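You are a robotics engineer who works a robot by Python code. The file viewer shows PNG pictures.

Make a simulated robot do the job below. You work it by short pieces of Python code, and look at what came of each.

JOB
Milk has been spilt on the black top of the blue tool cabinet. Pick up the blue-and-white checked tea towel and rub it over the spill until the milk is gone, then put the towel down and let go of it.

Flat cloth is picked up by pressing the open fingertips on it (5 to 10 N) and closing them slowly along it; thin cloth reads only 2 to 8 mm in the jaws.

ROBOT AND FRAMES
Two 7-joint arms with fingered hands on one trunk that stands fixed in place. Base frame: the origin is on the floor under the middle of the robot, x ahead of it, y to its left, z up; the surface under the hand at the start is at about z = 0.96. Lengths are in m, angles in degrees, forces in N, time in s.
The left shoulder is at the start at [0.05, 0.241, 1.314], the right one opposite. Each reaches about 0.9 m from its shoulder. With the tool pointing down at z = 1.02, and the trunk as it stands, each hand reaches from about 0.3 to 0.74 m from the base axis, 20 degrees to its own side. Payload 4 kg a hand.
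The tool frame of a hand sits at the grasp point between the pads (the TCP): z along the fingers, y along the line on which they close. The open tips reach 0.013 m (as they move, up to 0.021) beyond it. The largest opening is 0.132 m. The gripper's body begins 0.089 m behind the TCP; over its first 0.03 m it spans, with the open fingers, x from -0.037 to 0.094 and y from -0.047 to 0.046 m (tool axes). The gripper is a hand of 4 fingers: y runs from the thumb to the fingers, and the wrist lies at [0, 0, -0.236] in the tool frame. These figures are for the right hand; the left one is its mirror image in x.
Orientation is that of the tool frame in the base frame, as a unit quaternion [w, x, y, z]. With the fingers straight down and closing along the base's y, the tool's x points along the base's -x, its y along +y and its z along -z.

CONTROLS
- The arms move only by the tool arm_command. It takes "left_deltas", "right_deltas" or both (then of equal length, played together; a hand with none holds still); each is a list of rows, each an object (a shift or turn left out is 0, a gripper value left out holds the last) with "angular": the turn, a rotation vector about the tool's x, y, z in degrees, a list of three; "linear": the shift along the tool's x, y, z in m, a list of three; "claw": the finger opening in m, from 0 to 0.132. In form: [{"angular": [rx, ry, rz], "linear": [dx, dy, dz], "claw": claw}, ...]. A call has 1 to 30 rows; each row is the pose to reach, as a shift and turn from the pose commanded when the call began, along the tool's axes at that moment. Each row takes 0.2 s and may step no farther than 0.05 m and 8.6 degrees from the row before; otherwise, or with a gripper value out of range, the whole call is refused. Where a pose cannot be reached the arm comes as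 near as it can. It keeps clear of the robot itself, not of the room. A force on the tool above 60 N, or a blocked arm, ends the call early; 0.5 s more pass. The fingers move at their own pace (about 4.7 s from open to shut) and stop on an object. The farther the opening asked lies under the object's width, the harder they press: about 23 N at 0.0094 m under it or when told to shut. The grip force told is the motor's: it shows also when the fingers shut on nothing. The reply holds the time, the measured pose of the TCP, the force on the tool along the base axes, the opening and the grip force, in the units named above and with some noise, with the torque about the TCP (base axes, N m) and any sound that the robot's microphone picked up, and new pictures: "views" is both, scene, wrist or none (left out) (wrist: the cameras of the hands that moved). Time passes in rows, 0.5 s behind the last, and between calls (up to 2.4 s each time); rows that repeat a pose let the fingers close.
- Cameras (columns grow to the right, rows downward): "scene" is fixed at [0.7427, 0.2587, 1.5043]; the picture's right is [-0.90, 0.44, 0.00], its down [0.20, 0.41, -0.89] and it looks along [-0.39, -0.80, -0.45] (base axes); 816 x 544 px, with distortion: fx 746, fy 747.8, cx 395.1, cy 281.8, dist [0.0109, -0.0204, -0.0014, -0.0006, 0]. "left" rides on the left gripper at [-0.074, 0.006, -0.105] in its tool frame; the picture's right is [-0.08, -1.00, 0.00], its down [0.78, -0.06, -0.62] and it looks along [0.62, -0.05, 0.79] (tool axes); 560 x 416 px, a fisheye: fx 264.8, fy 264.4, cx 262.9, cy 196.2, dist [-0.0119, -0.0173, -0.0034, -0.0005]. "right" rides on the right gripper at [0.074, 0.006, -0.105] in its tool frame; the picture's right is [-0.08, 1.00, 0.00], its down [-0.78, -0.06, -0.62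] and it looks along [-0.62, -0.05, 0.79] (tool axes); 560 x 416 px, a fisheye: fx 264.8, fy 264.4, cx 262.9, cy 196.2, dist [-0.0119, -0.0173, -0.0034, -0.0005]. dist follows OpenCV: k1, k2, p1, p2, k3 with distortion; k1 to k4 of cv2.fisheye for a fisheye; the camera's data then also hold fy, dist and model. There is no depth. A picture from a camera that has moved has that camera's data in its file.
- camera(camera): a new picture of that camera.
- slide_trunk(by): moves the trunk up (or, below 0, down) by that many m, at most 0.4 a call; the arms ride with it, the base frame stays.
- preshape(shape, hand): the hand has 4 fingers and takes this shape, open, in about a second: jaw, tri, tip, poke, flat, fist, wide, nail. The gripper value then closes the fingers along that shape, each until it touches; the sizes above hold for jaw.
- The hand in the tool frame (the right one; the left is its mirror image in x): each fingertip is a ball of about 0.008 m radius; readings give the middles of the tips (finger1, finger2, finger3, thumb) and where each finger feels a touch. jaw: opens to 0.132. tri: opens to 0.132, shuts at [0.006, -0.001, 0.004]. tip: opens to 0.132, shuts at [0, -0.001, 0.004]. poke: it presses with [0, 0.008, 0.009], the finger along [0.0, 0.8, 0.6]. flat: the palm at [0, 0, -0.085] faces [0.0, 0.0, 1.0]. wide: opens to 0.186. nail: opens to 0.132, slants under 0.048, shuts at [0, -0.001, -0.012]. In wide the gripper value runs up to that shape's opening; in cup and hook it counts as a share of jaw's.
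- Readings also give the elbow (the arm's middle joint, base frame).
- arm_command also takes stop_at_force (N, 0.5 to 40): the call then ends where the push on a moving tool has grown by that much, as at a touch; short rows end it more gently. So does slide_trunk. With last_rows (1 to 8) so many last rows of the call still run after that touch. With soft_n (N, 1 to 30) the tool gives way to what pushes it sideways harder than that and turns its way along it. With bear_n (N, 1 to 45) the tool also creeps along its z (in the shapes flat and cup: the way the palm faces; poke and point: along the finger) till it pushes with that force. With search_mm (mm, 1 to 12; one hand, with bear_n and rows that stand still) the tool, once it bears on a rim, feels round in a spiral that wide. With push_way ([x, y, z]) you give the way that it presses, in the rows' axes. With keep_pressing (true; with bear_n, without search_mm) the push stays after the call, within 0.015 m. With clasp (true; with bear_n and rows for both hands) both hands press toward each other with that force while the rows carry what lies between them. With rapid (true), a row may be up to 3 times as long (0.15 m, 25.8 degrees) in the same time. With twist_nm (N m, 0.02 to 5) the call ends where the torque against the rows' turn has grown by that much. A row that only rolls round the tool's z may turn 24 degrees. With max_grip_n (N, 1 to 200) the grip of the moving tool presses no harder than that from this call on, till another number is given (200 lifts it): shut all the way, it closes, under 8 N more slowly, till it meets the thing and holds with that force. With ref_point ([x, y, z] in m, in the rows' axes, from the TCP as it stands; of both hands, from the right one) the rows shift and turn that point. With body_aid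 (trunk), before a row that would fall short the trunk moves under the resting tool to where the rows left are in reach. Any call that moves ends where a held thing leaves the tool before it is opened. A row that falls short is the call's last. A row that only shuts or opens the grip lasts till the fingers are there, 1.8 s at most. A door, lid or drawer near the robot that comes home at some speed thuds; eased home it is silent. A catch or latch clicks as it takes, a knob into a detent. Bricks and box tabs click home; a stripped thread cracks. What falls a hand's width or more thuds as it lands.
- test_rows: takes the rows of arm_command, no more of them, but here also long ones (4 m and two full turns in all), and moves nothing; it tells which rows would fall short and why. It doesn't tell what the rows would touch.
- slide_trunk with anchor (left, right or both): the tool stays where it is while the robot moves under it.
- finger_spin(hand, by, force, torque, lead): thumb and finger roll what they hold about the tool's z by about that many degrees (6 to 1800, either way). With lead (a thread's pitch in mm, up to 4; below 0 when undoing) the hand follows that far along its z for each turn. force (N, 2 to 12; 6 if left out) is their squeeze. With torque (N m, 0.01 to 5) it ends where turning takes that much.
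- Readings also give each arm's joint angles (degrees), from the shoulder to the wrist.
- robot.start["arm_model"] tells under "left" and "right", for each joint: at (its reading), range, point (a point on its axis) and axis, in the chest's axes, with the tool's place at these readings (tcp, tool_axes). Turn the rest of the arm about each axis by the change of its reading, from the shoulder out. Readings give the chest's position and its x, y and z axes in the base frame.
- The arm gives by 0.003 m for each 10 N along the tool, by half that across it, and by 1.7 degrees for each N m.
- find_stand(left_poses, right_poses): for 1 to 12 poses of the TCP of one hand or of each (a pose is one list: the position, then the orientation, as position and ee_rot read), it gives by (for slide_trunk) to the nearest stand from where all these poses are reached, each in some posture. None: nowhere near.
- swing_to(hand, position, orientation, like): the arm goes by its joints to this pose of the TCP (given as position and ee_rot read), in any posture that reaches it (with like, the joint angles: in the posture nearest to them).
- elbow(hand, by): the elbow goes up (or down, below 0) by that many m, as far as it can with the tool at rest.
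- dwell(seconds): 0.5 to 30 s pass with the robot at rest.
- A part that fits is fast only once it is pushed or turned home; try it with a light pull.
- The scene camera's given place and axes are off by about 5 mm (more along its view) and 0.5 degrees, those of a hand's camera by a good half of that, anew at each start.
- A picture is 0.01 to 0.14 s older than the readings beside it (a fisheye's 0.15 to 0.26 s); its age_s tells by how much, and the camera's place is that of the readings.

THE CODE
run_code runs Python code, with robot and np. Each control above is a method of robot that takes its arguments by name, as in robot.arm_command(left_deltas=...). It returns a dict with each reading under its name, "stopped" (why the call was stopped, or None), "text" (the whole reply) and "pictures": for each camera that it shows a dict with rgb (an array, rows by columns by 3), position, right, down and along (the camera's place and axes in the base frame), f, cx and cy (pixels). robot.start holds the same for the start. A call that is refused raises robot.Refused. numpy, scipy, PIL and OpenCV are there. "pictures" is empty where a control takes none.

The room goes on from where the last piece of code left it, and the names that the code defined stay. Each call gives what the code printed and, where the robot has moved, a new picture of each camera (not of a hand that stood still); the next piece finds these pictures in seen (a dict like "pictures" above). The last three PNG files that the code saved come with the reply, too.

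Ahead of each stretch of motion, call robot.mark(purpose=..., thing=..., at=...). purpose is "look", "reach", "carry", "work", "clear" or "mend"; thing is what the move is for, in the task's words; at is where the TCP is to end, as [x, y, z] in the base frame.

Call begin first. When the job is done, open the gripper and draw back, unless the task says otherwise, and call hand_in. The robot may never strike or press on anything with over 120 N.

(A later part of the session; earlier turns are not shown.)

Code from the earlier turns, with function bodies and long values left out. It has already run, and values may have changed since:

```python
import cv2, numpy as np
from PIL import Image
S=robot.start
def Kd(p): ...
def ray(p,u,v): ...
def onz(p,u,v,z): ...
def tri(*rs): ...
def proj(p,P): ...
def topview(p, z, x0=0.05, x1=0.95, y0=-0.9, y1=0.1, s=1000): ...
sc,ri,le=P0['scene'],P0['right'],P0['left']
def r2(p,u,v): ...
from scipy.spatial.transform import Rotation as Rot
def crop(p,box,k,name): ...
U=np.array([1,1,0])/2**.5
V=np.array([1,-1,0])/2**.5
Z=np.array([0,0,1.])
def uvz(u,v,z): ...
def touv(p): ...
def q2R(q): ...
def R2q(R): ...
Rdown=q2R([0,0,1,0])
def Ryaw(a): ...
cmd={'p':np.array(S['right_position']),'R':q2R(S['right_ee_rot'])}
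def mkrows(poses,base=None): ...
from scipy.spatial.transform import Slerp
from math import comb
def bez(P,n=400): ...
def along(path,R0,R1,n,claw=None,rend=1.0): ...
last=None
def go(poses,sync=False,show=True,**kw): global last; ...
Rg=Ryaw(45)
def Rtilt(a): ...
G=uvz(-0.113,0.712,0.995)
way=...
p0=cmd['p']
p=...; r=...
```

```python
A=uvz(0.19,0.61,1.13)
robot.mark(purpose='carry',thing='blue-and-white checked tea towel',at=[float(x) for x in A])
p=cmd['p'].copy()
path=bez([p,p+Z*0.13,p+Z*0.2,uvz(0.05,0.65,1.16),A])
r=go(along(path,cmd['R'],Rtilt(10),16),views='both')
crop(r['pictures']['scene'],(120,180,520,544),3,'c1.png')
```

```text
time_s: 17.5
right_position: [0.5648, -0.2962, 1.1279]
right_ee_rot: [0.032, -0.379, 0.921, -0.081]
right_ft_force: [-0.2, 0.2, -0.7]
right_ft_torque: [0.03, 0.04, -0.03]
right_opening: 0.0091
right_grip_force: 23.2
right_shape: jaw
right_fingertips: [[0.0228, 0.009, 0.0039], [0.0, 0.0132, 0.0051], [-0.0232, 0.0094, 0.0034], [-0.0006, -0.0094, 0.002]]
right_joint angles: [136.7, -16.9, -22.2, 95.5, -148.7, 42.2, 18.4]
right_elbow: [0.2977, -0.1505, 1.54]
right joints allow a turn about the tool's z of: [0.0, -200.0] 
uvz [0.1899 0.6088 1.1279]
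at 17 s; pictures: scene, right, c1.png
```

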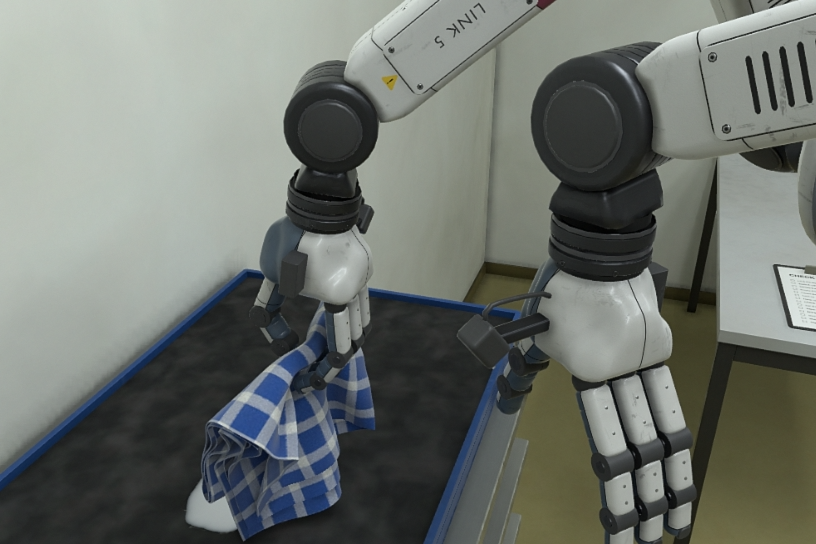

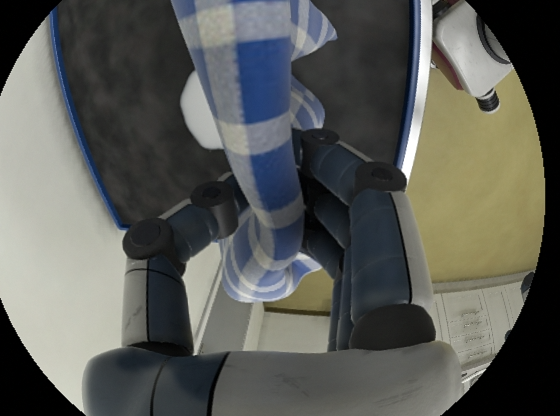

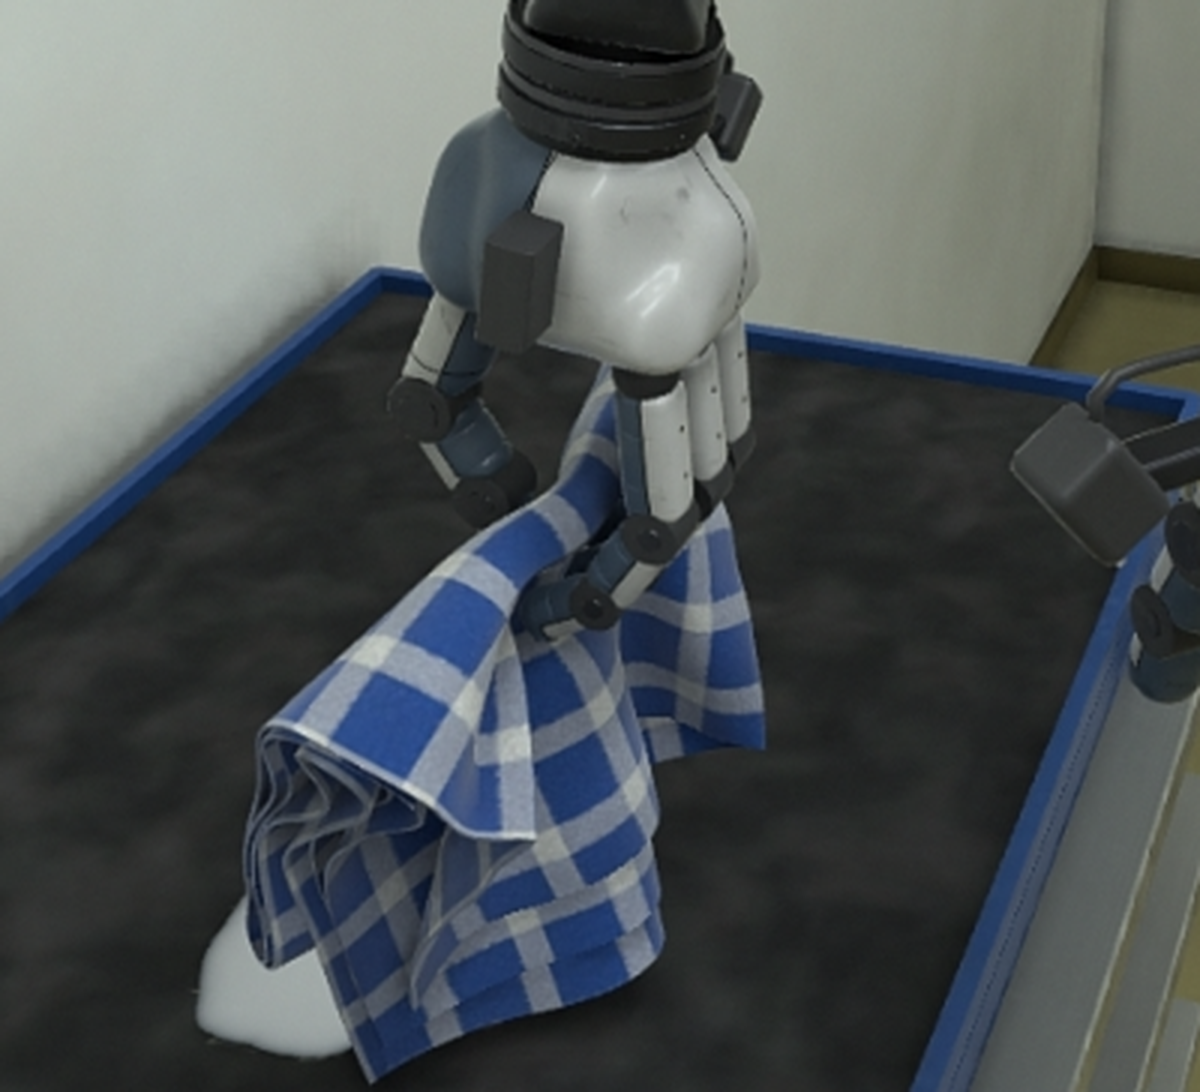

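```python
B=uvz(0.2,0.70,1.005)
robot.mark(purpose='carry',thing='tea towel onto the spilt milk',at=[float(x) for x in uvz(0.2,0.70,0.98)])
p=cmd['p'].copy();Rw=Rtilt(10)
r=go(along(bez([p,uvz(0.195,0.62,1.08),uvz(0.2,0.695,1.035),B]),cmd['R'],Rw,9))
if r['right_ft_force'][2]<5:
    r=go([(B-Z*0.004*i,Rw) for i in range(1,10)],stop_at_force=5,views='both')
crop(robot.camera(camera='scene')['pictures']['scene'],(70,230,470,544),3,'c1.png')
```

```text
time_s: 19.6
right_position: [0.6365, -0.3544, 1.0018]
right_ee_rot: [0.031, -0.379, 0.921, -0.08]
right_ft_force: [0.6, 0.8, 0.1]
right_ft_torque: [0.01, -0.01, -0.02]
right_opening: 0.0091
right_grip_force: 22.6
right_shape: jaw
right_fingertips: [[0.0235, 0.0093, 0.0033], [0.0, 0.0132, 0.0051], [-0.0232, 0.0094, 0.0034], [-0.0006, -0.0094, 0.002]]
right_joint angles: [112.3, -7.9, -27.7, 72.2, -145.3, 40.5, 16.7]
right_elbow: [0.3774, -0.2075, 1.4196]
right joints allow a turn about the tool's z of: [100.0, -200.0] 
uvz [0.1995 0.7007 1.0018]
time_s: 21.4
right_position: [0.6367, -0.3535, 0.9877]
right_ee_rot: [0.033, -0.379, 0.921, -0.081]
right_ft_force: [0.6, -0.2, 2.1]
right_ft_torque: [0.04, -0.04, 0.0]
right_opening: 0.0092
right_grip_force: 23.4
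right_shape: jaw
right_fingertips: [[0.0235, 0.0093, 0.0033], [0.0, 0.0132, 0.0051], [-0.0228, 0.0089, 0.004], [0.0002, -0.0095, 0.0022]]
right_joint angles: [109.9, -9.1, -30.0, 71.5, -140.9, 40.4, 14.4]
right_elbow: [0.3794, -0.2023, 1.4077]
right joints allow a turn about the tool's z of: [90.0, -200.0]
stopped in row 6 (right hand): the force on the tool changed by as much as was asked; the commanded pose now lies on the row's line, as far along as the tool got 
uvz [0.2003 0.7002 0.9877]
at 21 s; pictures: scene, right, c1.png
```

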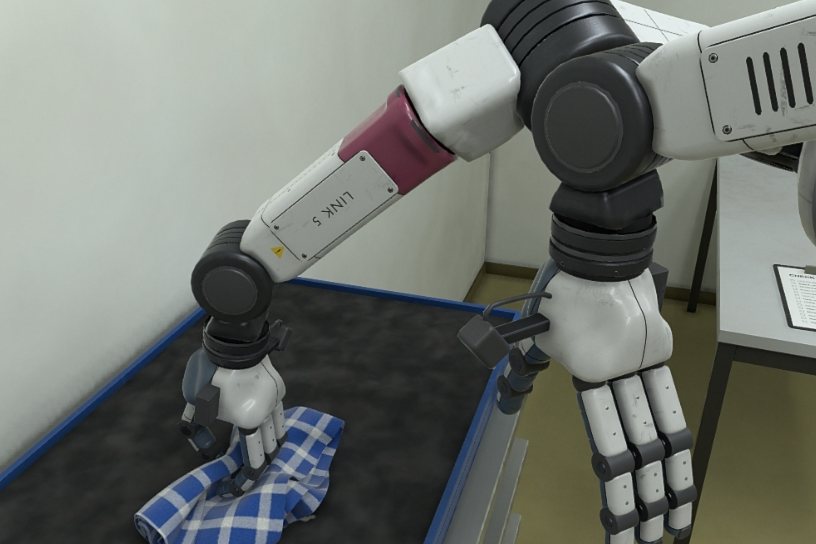

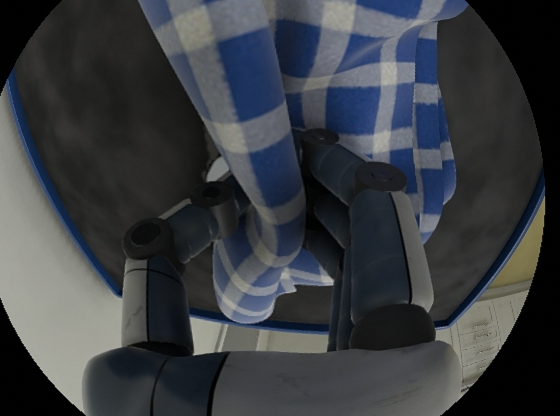

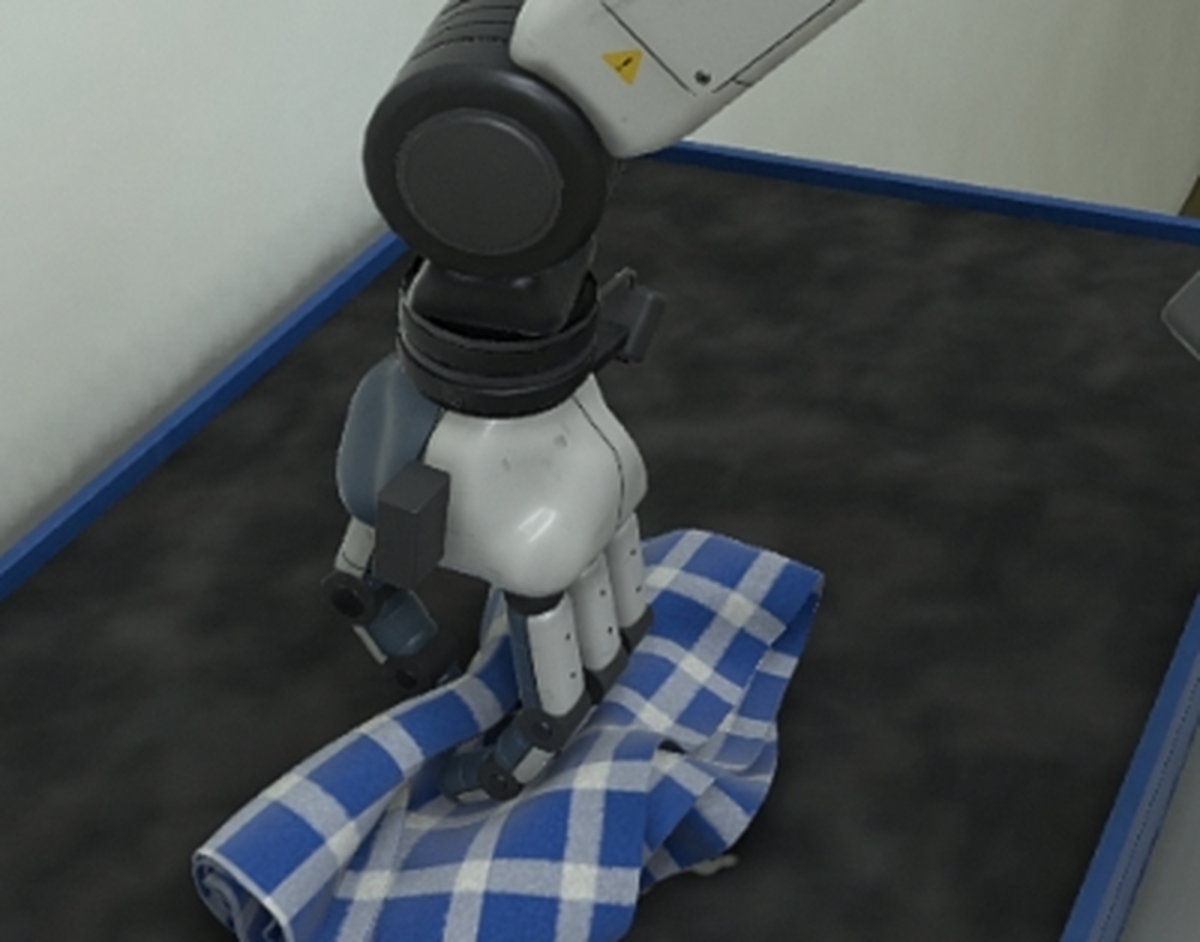

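```python
def resample(path,n):
    s=np.r_[0,np.cumsum(np.linalg.norm(np.diff(path,axis=0),axis=1))]
    w=np.ones(n);w[0]=0.3;w[1]=0.7;w[-1]=0.5
    e=np.cumsum(w)/w.sum()*s[-1]
    print('len',s[-1].round(3),'step',(s[-1]/w.sum()).round(3))
    return np.stack([np.interp(e,s,path[:,i]) for i in range(3)],1)
z=cmd['p'][2]; cmd['R']=Rw
a=np.linspace(0,4*np.pi,600)
k=np.interp(a,[0,0.5,1.2,2.5*np.pi,4*np.pi],[0,0.6,1,1,0.6])
path=np.array([uvz(0.2-0.052*kk*np.cos(aa),0.70+0.072*kk*np.sin(aa),z) for aa,kk in zip(a,k)])
poses=[(q,Rw) for q in resample(path,30)]
t=robot.test_rows(right_deltas=mkrows(poses))['text'];print(t)
down=[float(x) for x in Rw.inv().apply(-Z)]
if t.startswith('every'):
    robot.mark(purpose='work',thing='rub the tea towel over the spilt milk',at=[float(x) for x in poses[-1][0]])
    r=go(poses,sync=True,bear_n=8,push_way=down,views='both')
    crop(r['pictures']['scene'],(70,230,470,544),3,'c1.png')
```

```text
len 0.734 step 0.026
every row is in reach
right fingertips at the last pose, as now bent (base frame): [[0.591, -0.387, 0.982], [0.605, -0.368, 0.979], [0.624, -0.354, 0.981], [0.621, -0.383, 0.986]]
time_s: 28.6
right_position: [0.6121, -0.3746, 0.9796]
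right_ee_rot: [0.033, -0.381, 0.92, -0.081]
right_ft_force: [-2.8, 3.2, 8.4]
right_ft_torque: [0.07, 0.08, -0.01]
right_opening: 0.0094
right_grip_force: 22.6
right_shape: jaw
right_fingertips: [[0.0225, 0.0082, 0.0029], [0.0002, 0.0118, 0.0039], [-0.0228, 0.0089, 0.004], [0.0002, -0.0095, 0.0022]]
right_joint angles: [111.2, -7.7, -29.8, 77.2, -138.0, 36.9, 8.2]
right_elbow: [0.3811, -0.2112, 1.4123]
right joints allow a turn about the tool's z of: [110.0, -190.0] 
uvz [0.1679 0.6977 0.9796]
at 29 s; pictures: scene, right, c1.png
```

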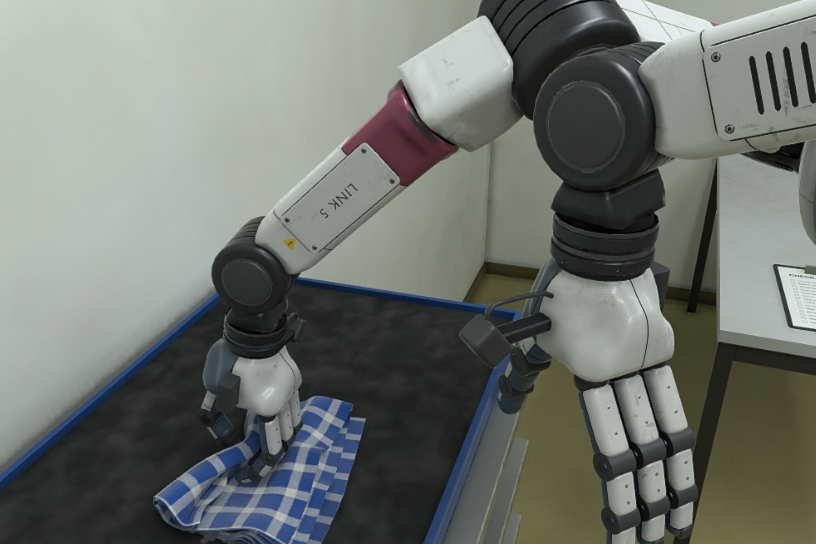

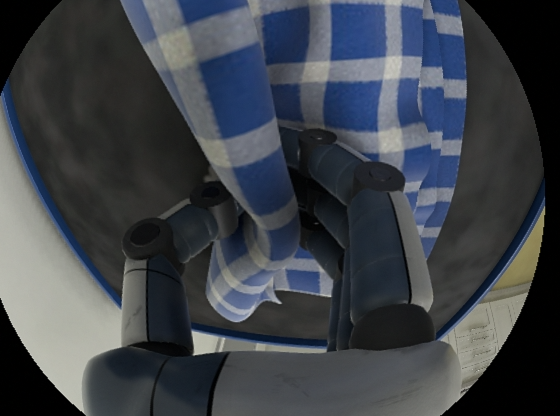

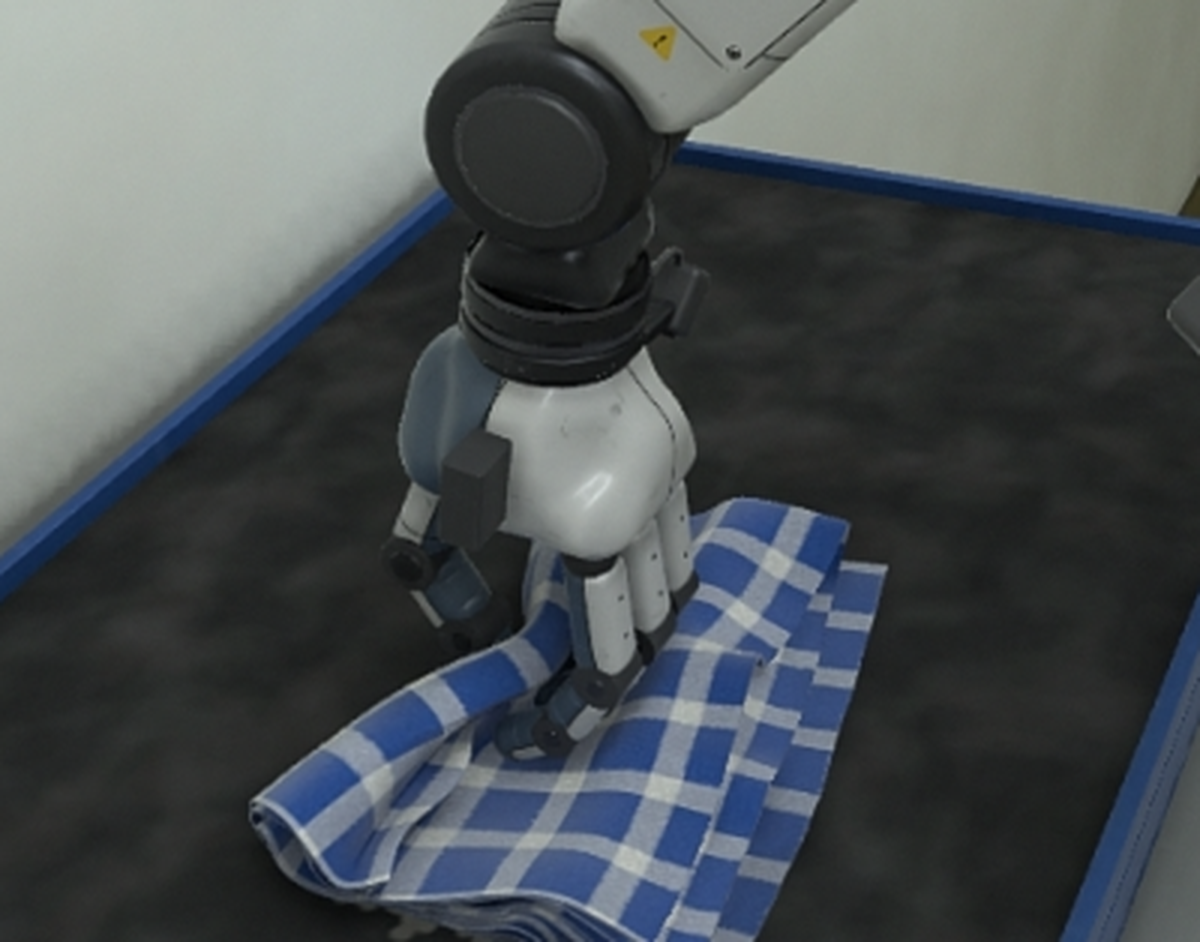

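```python
def avgpic(c,n=4):
    ps=[robot.camera(camera=c)['pictures'][c] for _ in range(n)]
    p=dict(ps[-1]);p['rgb']=np.mean([q['rgb'] for q in ps],0).round().astype(np.uint8);return p
def uvview(p,z=0.96,u0=0.0,u1=0.42,v0=0.48,v1=0.9,s=2000,gain=1.6):
    vs=np.arange(v1,v0,-1/s);us=np.arange(u1,u0,-1/s)
    Vv,Uu=np.meshgrid(vs,us,indexing='ij')
    P=Uu[...,None]*U+Vv[...,None]*V+z*Z
    m=proj(p,P).reshape(*Vv.shape,2).astype(np.float32)
    im=cv2.remap(p['rgb'],m[...,0],m[...,1],cv2.INTER_CUBIC)
    im=np.clip(im*gain,0,255).astype(np.uint8)
    for v in np.arange(np.ceil(v0*20)/20,v1,0.05):
        cv2.putText(im,f'{v:.2f}',(2,int((v1-v)*s)+4),0,0.45,(255,255,0),1)
        for u in np.arange(np.ceil(u0*20)/20,u1,0.05): cv2.drawMarker(im,(int((u1-u)*s),int((v1-v)*s)),(255,255,0),cv2.MARKER_CROSS,4,1)
    for u in np.arange(np.ceil(u0*20)/20,u1,0.05): cv2.putText(im,f'{u:.2f}',(int((u1-u)*s)-15,14),0,0.45,(255,255,0),1)
    return im
pl=avgpic('left',2);ps=avgpic('scene',2)
Image.fromarray(np.hstack([uvview(pl),uvview(ps)])).save('c1.png')
crop(pl,(340,0,560,200),5,'c2.png')
Image.fromarray(np.hstack([uvview(le),uvview(sc)])).save('c3.png')
```

```text
at 29 s; pictures: c1.png, c2.png, c3.png
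```

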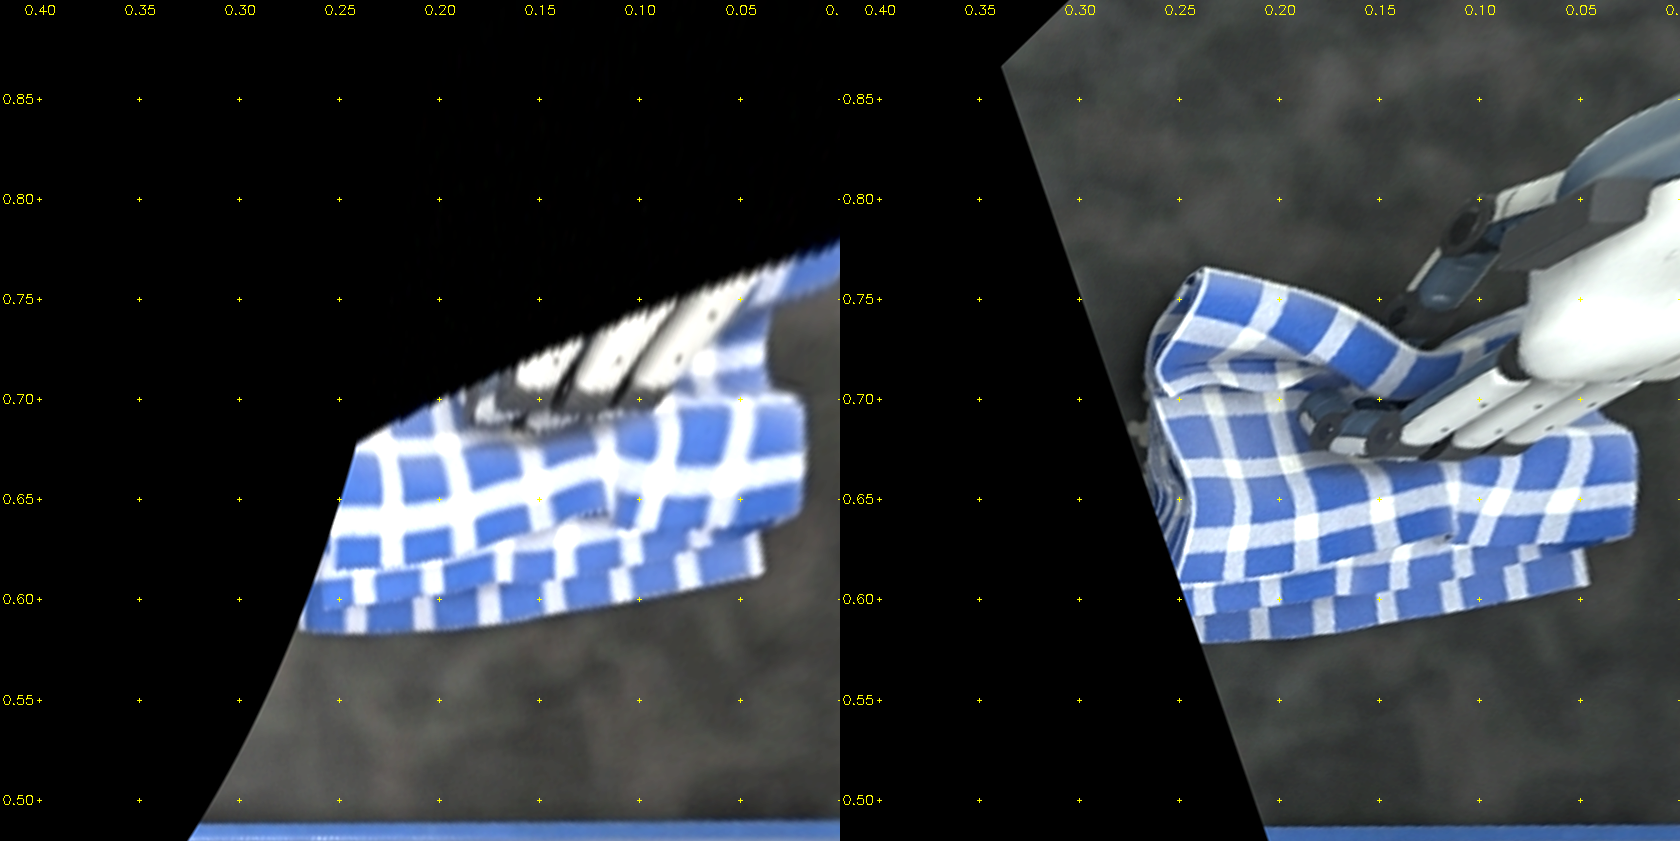

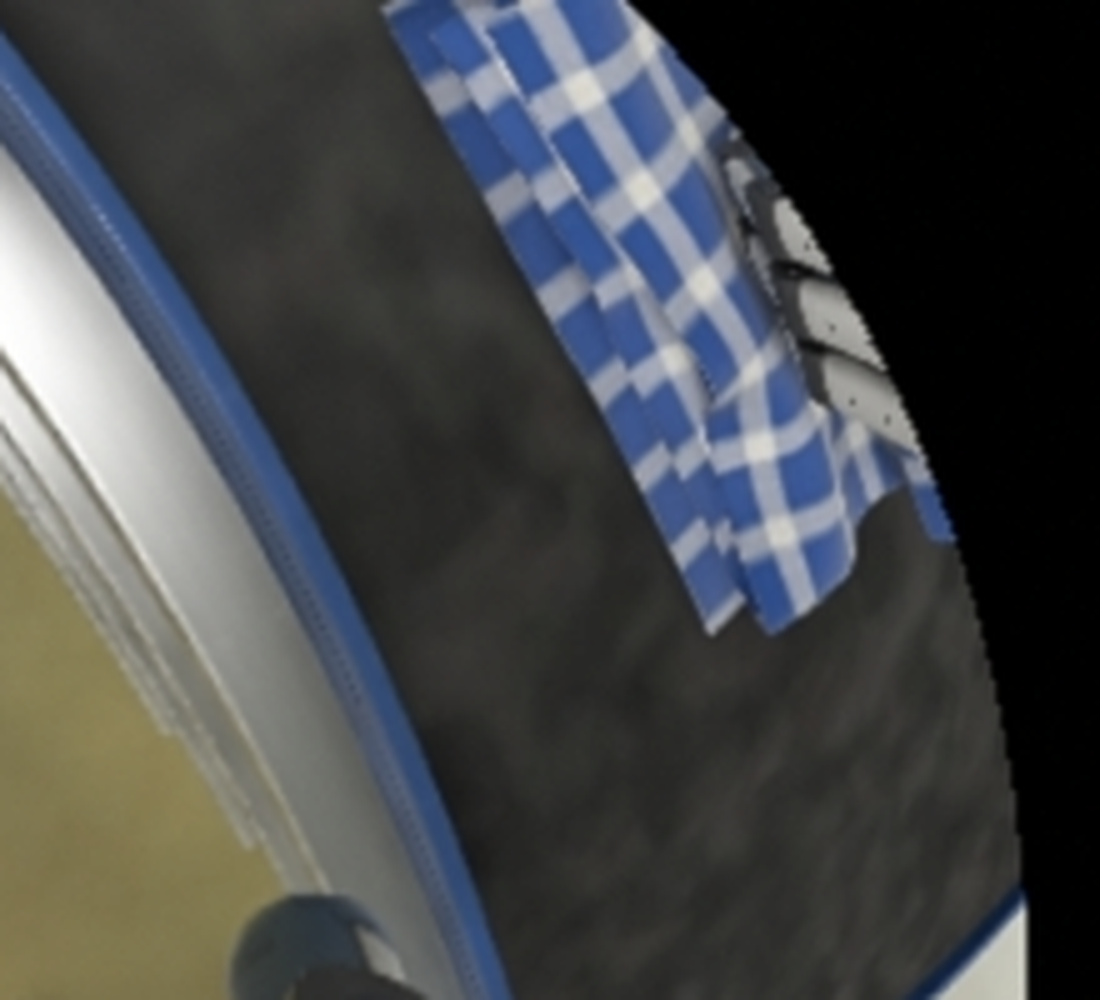

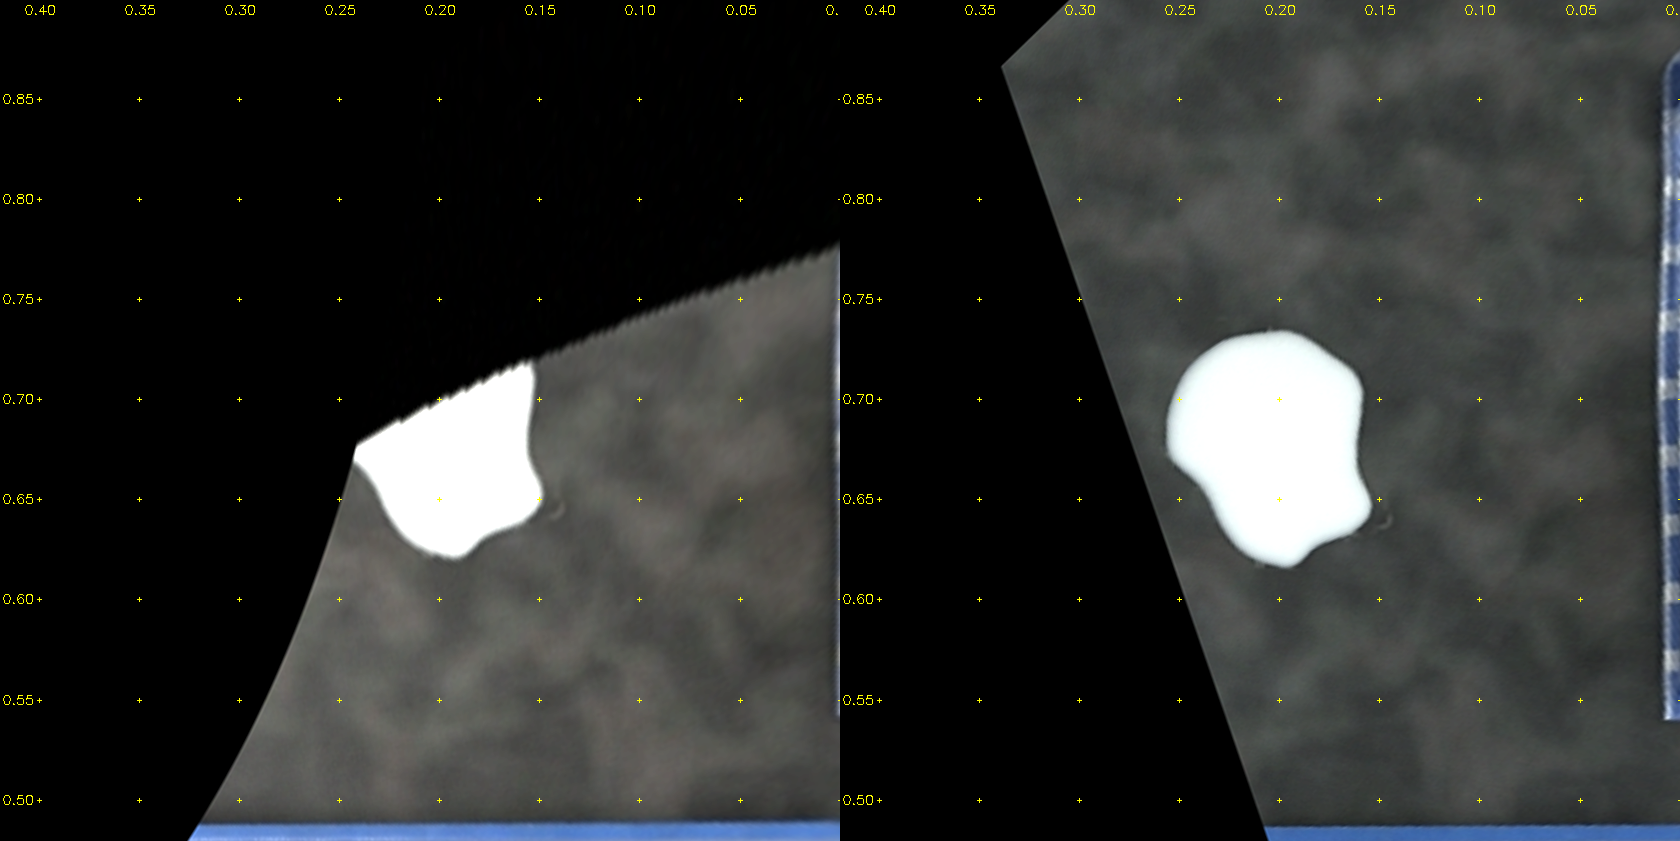

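```python
from scipy.interpolate import CubicSpline
def spl(W,z):
    W=np.array(W,float);s=np.r_[0,np.cumsum(np.linalg.norm(np.diff(W,axis=0),axis=1)**0.5)]
    c=CubicSpline(s,W,bc_type='natural')(np.linspace(0,s[-1],800))
    print(c.min(0).round(3),c.max(0).round(3))
    return np.array([uvz(a,b,z) for a,b in c])
cmd['R']=Rw; c=touv(cmd['p'])
W=[c[:2],(0.21,0.645),(0.265,0.64),(0.285,0.695),(0.262,0.752),(0.232,0.70),(0.242,0.63),(0.268,0.69),(0.232,0.765),(0.192,0.70),(0.20,0.62),(0.225,0.69),(0.185,0.768),(0.14,0.70),(0.155,0.625),(0.18,0.665),(0.135,0.715)]
poses=[(q,Rw) for q in resample(spl(W,c[2]),30)]
t=robot.test_rows(right_deltas=mkrows(poses))['text'];print(t)
if t.startswith('every'):
    robot.mark(purpose='work',thing='rub the tea towel over the spilt milk',at=[float(x) for x in poses[-1][0]])
    r=go(poses,sync=True,bear_n=8,push_way=down,views='both')
    Image.fromarray(np.hstack([uvview(avgpic('left',2)),uvview(avgpic('scene',2))])).save('c1.png')
```

```text
[0.135 0.62 ] [0.285 0.768]
len 1.171 step 0.041
every row is in reach
right fingertips at the last pose, as now bent (base frame): [[0.581, -0.423, 0.972], [0.594, -0.404, 0.97], [0.613, -0.389, 0.971], [0.609, -0.419, 0.976]]
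time_s: 35.7
right_position: [0.6033, -0.4085, 0.9793]
right_ee_rot: [0.035, -0.381, 0.921, -0.08]
right_ft_force: [0.7, 4.5, 8.6]
right_ft_torque: [0.13, 0.04, -0.02]
right_opening: 0.0092
right_grip_force: 22.5
right_shape: jaw
right_fingertips: [[0.0225, 0.0082, 0.0029], [0.0002, 0.0118, 0.0039], [-0.0228, 0.0089, 0.004], [0.0002, -0.0095, 0.0022]]
right_joint angles: [112.9, -1.7, -27.1, 78.0, -143.6, 34.3, 7.2]
right_elbow: [0.3773, -0.2437, 1.4204]
right joints allow a turn about the tool's z of: [180.0, -190.0] 
uvz [0.1377 0.7155 0.9793]
at 36 s; pictures: scene, right, c1.png
```

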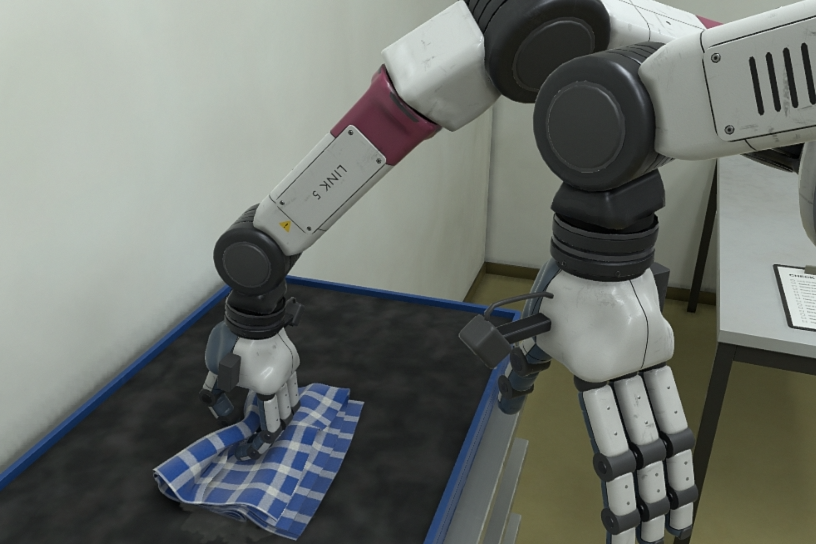

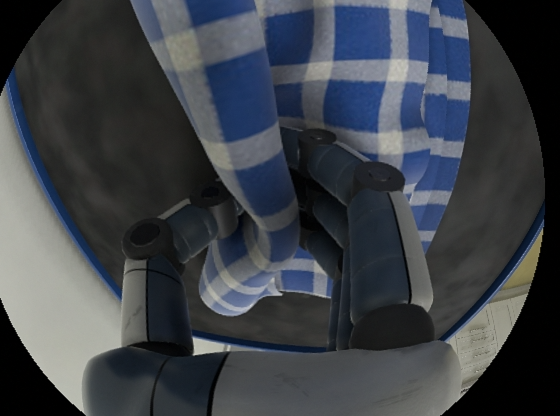

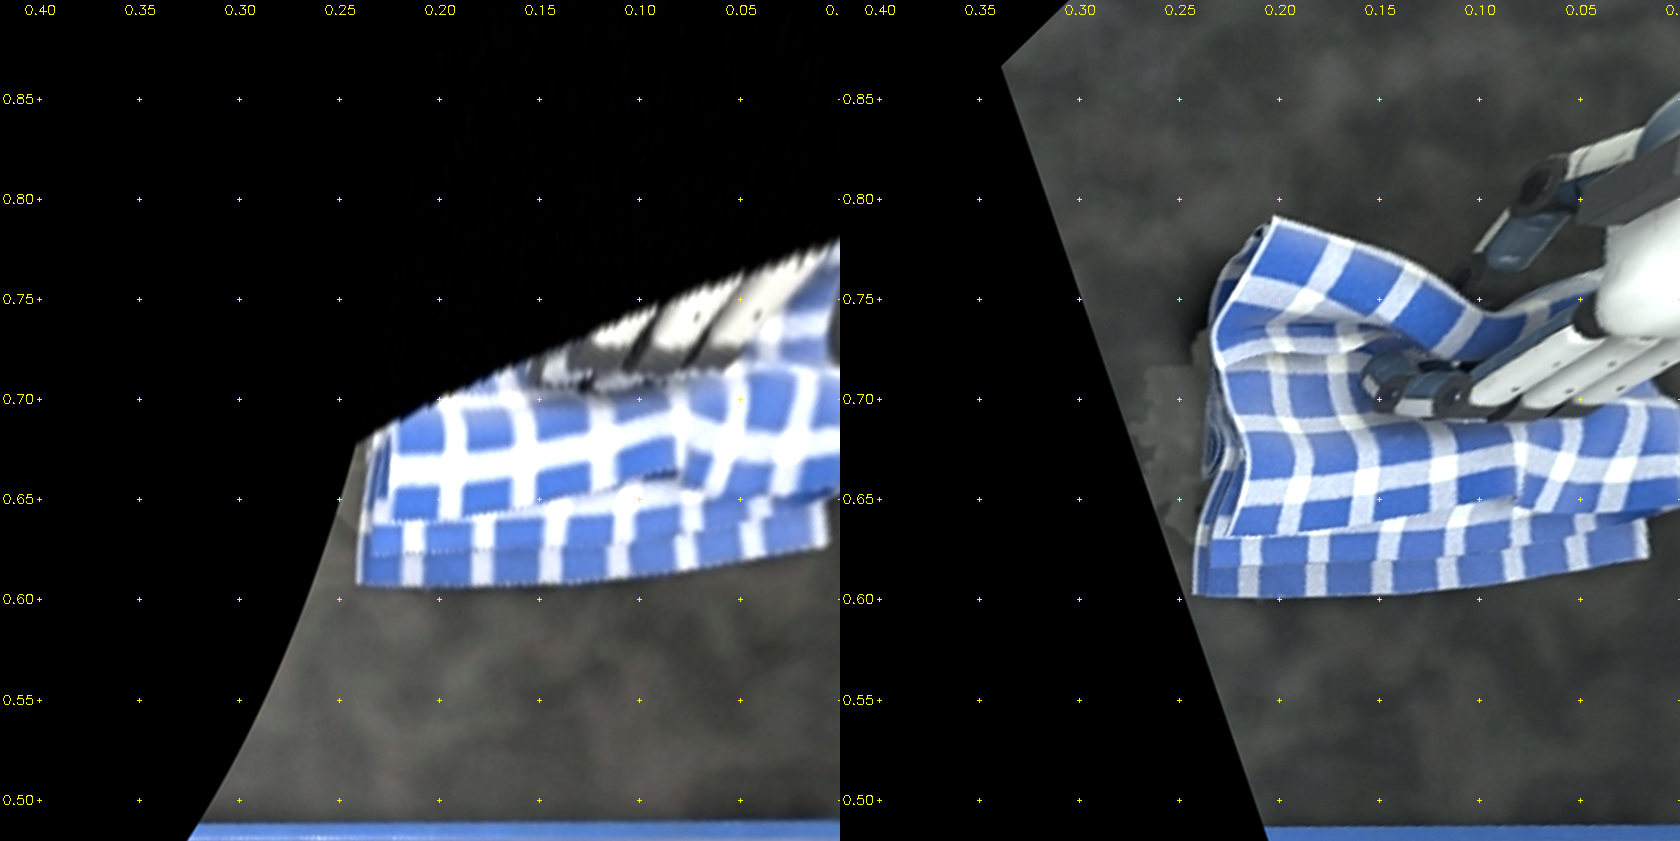

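```python
ps2=avgpic('scene',6)
def cropg(p,box,k,name,g=0.6):
    a=(255*(p['rgb']/255.)**g).astype(np.uint8)
    im=Image.fromarray(a).crop(box); im.resize((im.width*k,im.height*k),Image.BICUBIC).save(name)
cropg(ps2,(130,370,380,544),6,'c1.png',0.75)
def val(p,u,v):
    q=proj(p,uvz(u,v,0.96))[0].round().astype(int); return p['rgb'][q[1]-1:q[1]+2,q[0]-2:q[0]+3].mean().round(1)
for uv in [(0.255,0.68),(0.255,0.70),(0.25,0.66),(0.28,0.74),(0.28,0.8),(0.2,0.55)]: print(uv,val(sc,*uv),val(ps2,*uv))
```

```text
(0.255, 0.68) 113.2 52.7
(0.255, 0.7) 57.7 51.1
(0.25, 0.66) 42.2 52.0
(0.28, 0.74) 40.2 38.1
(0.28, 0.8) 43.6 43.1
(0.2, 0.55) 49.6 47.3
at 36 s; pictures: c1.png
```

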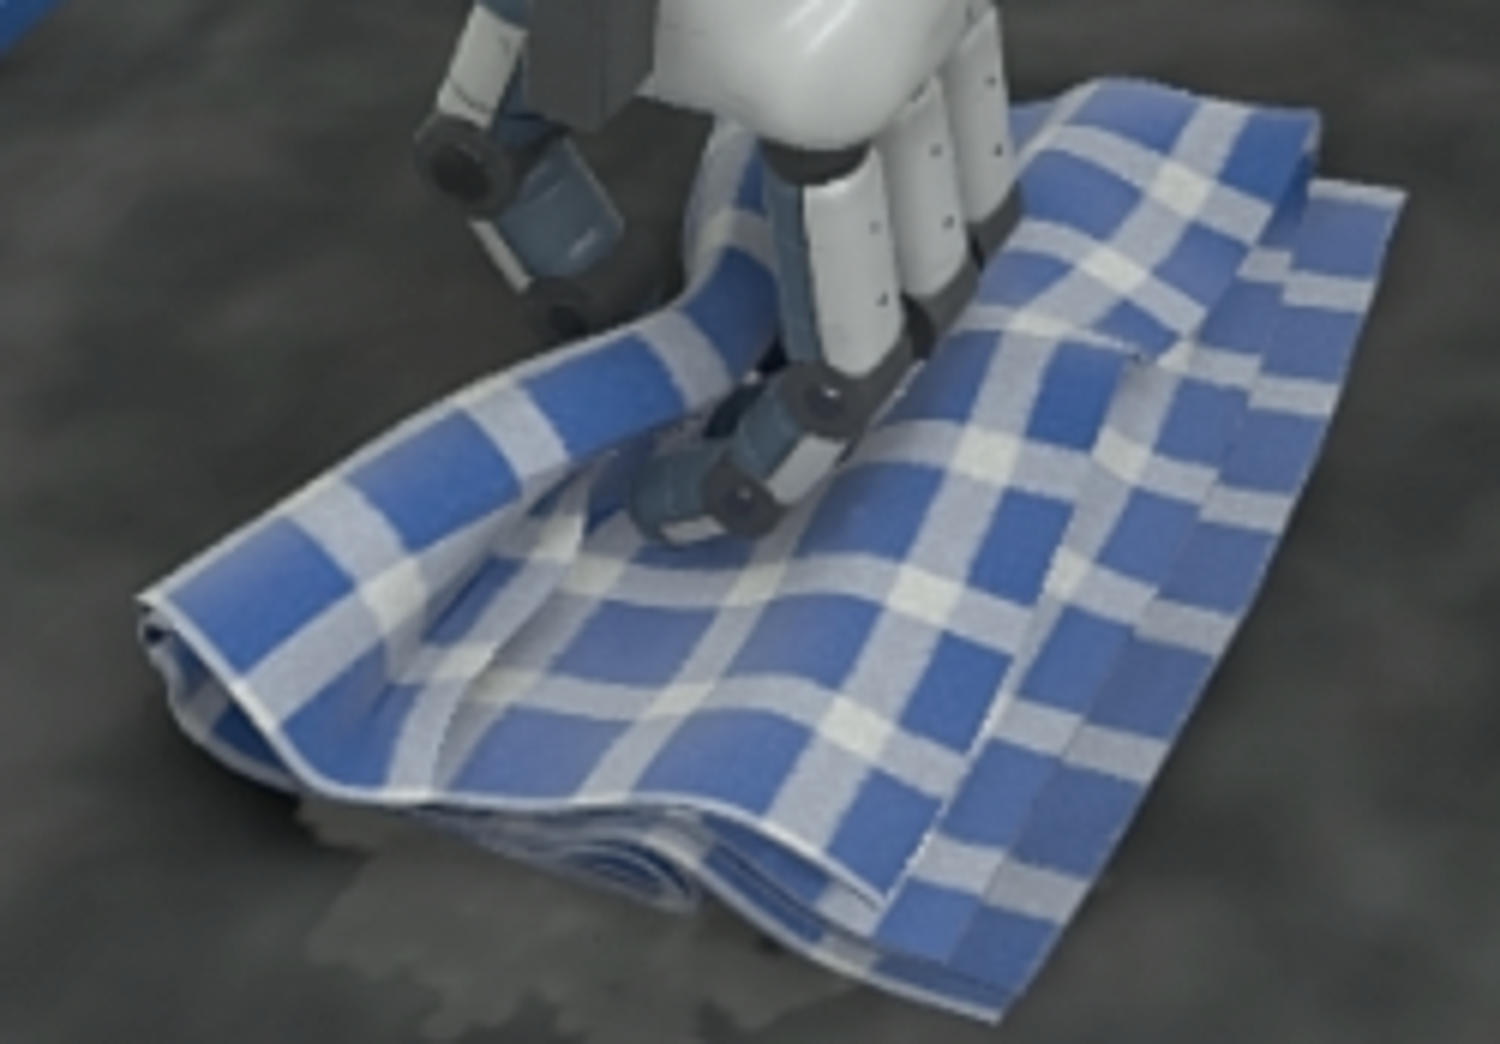

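```python
cmd['R']=Rw; c=touv(cmd['p'])
W=[c[:2],(0.19,0.757),(0.26,0.745),(0.268,0.722),(0.20,0.722),(0.145,0.708),(0.20,0.697),(0.28,0.69),(0.21,0.672),(0.14,0.652),(0.19,0.628),(0.262,0.645),(0.275,0.69),(0.22,0.72),(0.13,0.715),(0.05,0.71)]
poses=[(q,Rw) for q in resample(spl(W,c[2]),30)]
t=robot.test_rows(right_deltas=mkrows(poses))['text'];print(t)
if t.startswith('every'):
    robot.mark(purpose='work',thing='rub the tea towel over the spilt milk',at=[float(x) for x in poses[-1][0]])
    r=go(poses,sync=True,bear_n=11,push_way=down,views='both')
    ps3=avgpic('scene',4)
    Image.fromarray(np.hstack([uvview(avgpic('left',2),gain=2),uvview(ps3,gain=2)])).save('c1.png')
    for uv in [(0.255,0.68),(0.255,0.70),(0.25,0.66),(0.28,0.74),(0.28,0.8),(0.2,0.55)]: print(uv,val(sc,*uv),val(ps2,*uv),val(ps3,*uv))
```

```text
[0.05  0.627] [0.28 0.76]
len 1.0 step 0.035
every row is in reach
right fingertips at the last pose, as now bent (base frame): [[0.515, -0.481, 0.972], [0.528, -0.462, 0.97], [0.547, -0.448, 0.971], [0.544, -0.477, 0.976]]
time_s: 42.5
right_position: [0.5384, -0.4674, 0.9796]
right_ee_rot: [0.036, -0.38, 0.921, -0.083]
right_ft_force: [3.7, 4.2, 10.6]
right_ft_torque: [0.06, 0.01, -0.07]
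right_opening: 0.0096
right_grip_force: 22.9
right_shape: jaw
right_fingertips: [[0.0234, 0.0069, 0.0031], [-0.0003, 0.0103, 0.0037], [-0.0227, 0.0086, 0.0032], [0.0002, -0.0095, 0.0022]]
right_joint angles: [118.8, 7.0, -26.2, 90.1, -142.8, 25.3, -5.5]
right_elbow: [0.362, -0.2943, 1.4537]
right joints allow a turn about the tool's z of: [200.0, -180.0] 
uvz [0.0502 0.7112 0.9796]
(0.255, 0.68) 113.2 52.7 49.5
(0.255, 0.7) 57.7 51.1 49.0
(0.25, 0.66) 42.2 52.0 47.8
(0.28, 0.74) 40.2 38.1 40.0
(0.28, 0.8) 43.6 43.1 44.0
(0.2, 0.55) 49.6 47.3 51.6
at 43 s; pictures: scene, right, c1.png
```

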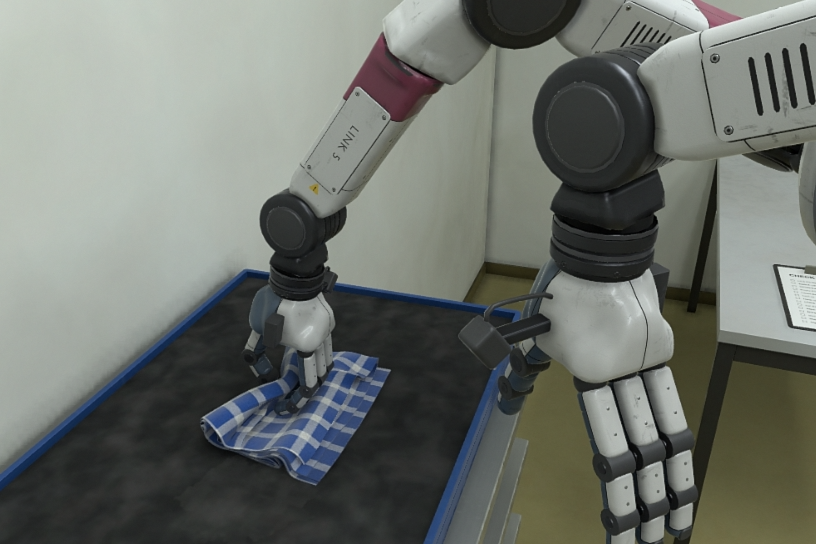

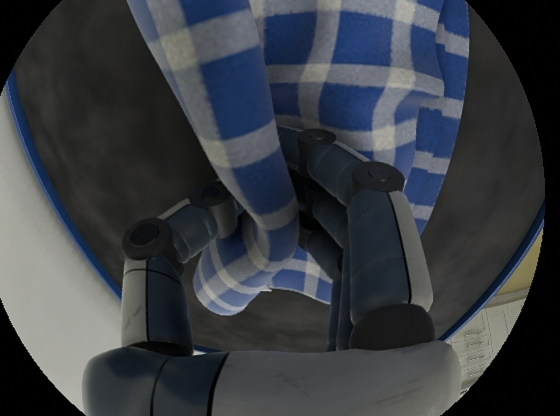

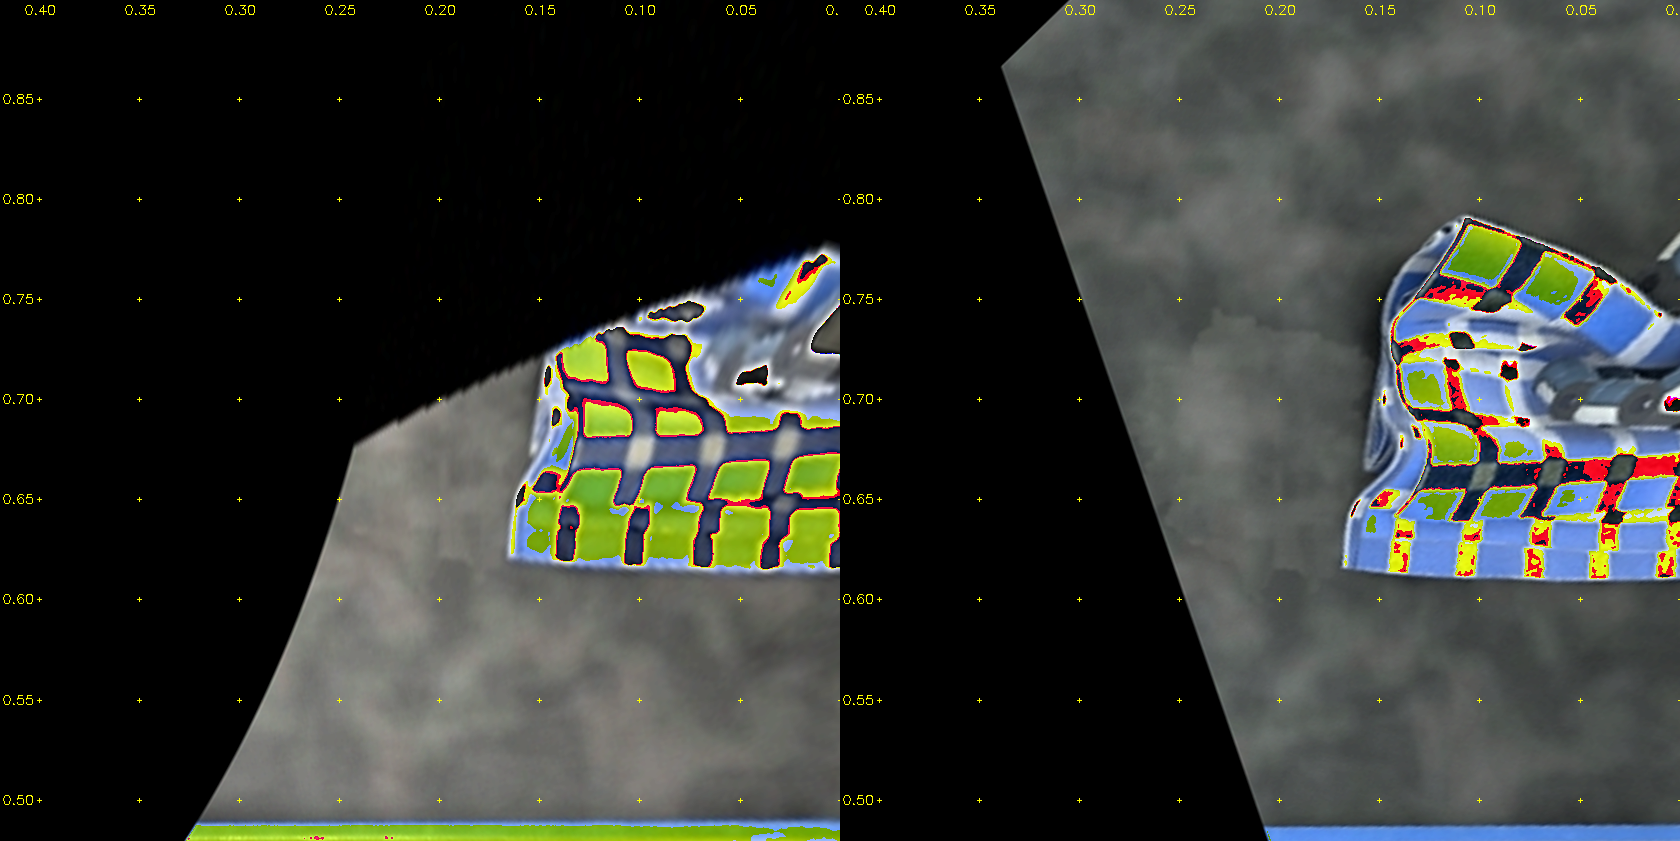

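```python
def stretch(p,lo=30,hi=70,**k):
    g=uvview(p,gain=1.0,**k).astype(float).mean(2); return np.clip((g-lo)/(hi-lo)*255,0,255).astype(np.uint8)
def diff(p,q,**k):
    d=uvview(p,gain=1.0,**k).astype(float).mean(2)-uvview(q,gain=1.0,**k).astype(float).mean(2)
    return np.clip(128+d*10,0,255).astype(np.uint8)
Image.fromarray(np.hstack([stretch(ps3),diff(ps3,sc)])).save('c1.png')
Image.fromarray(np.hstack([stretch(ps2),diff(ps2,sc)])).save('c2.png')
```

```text
at 43 s; pictures: c1.png, c2.png
```

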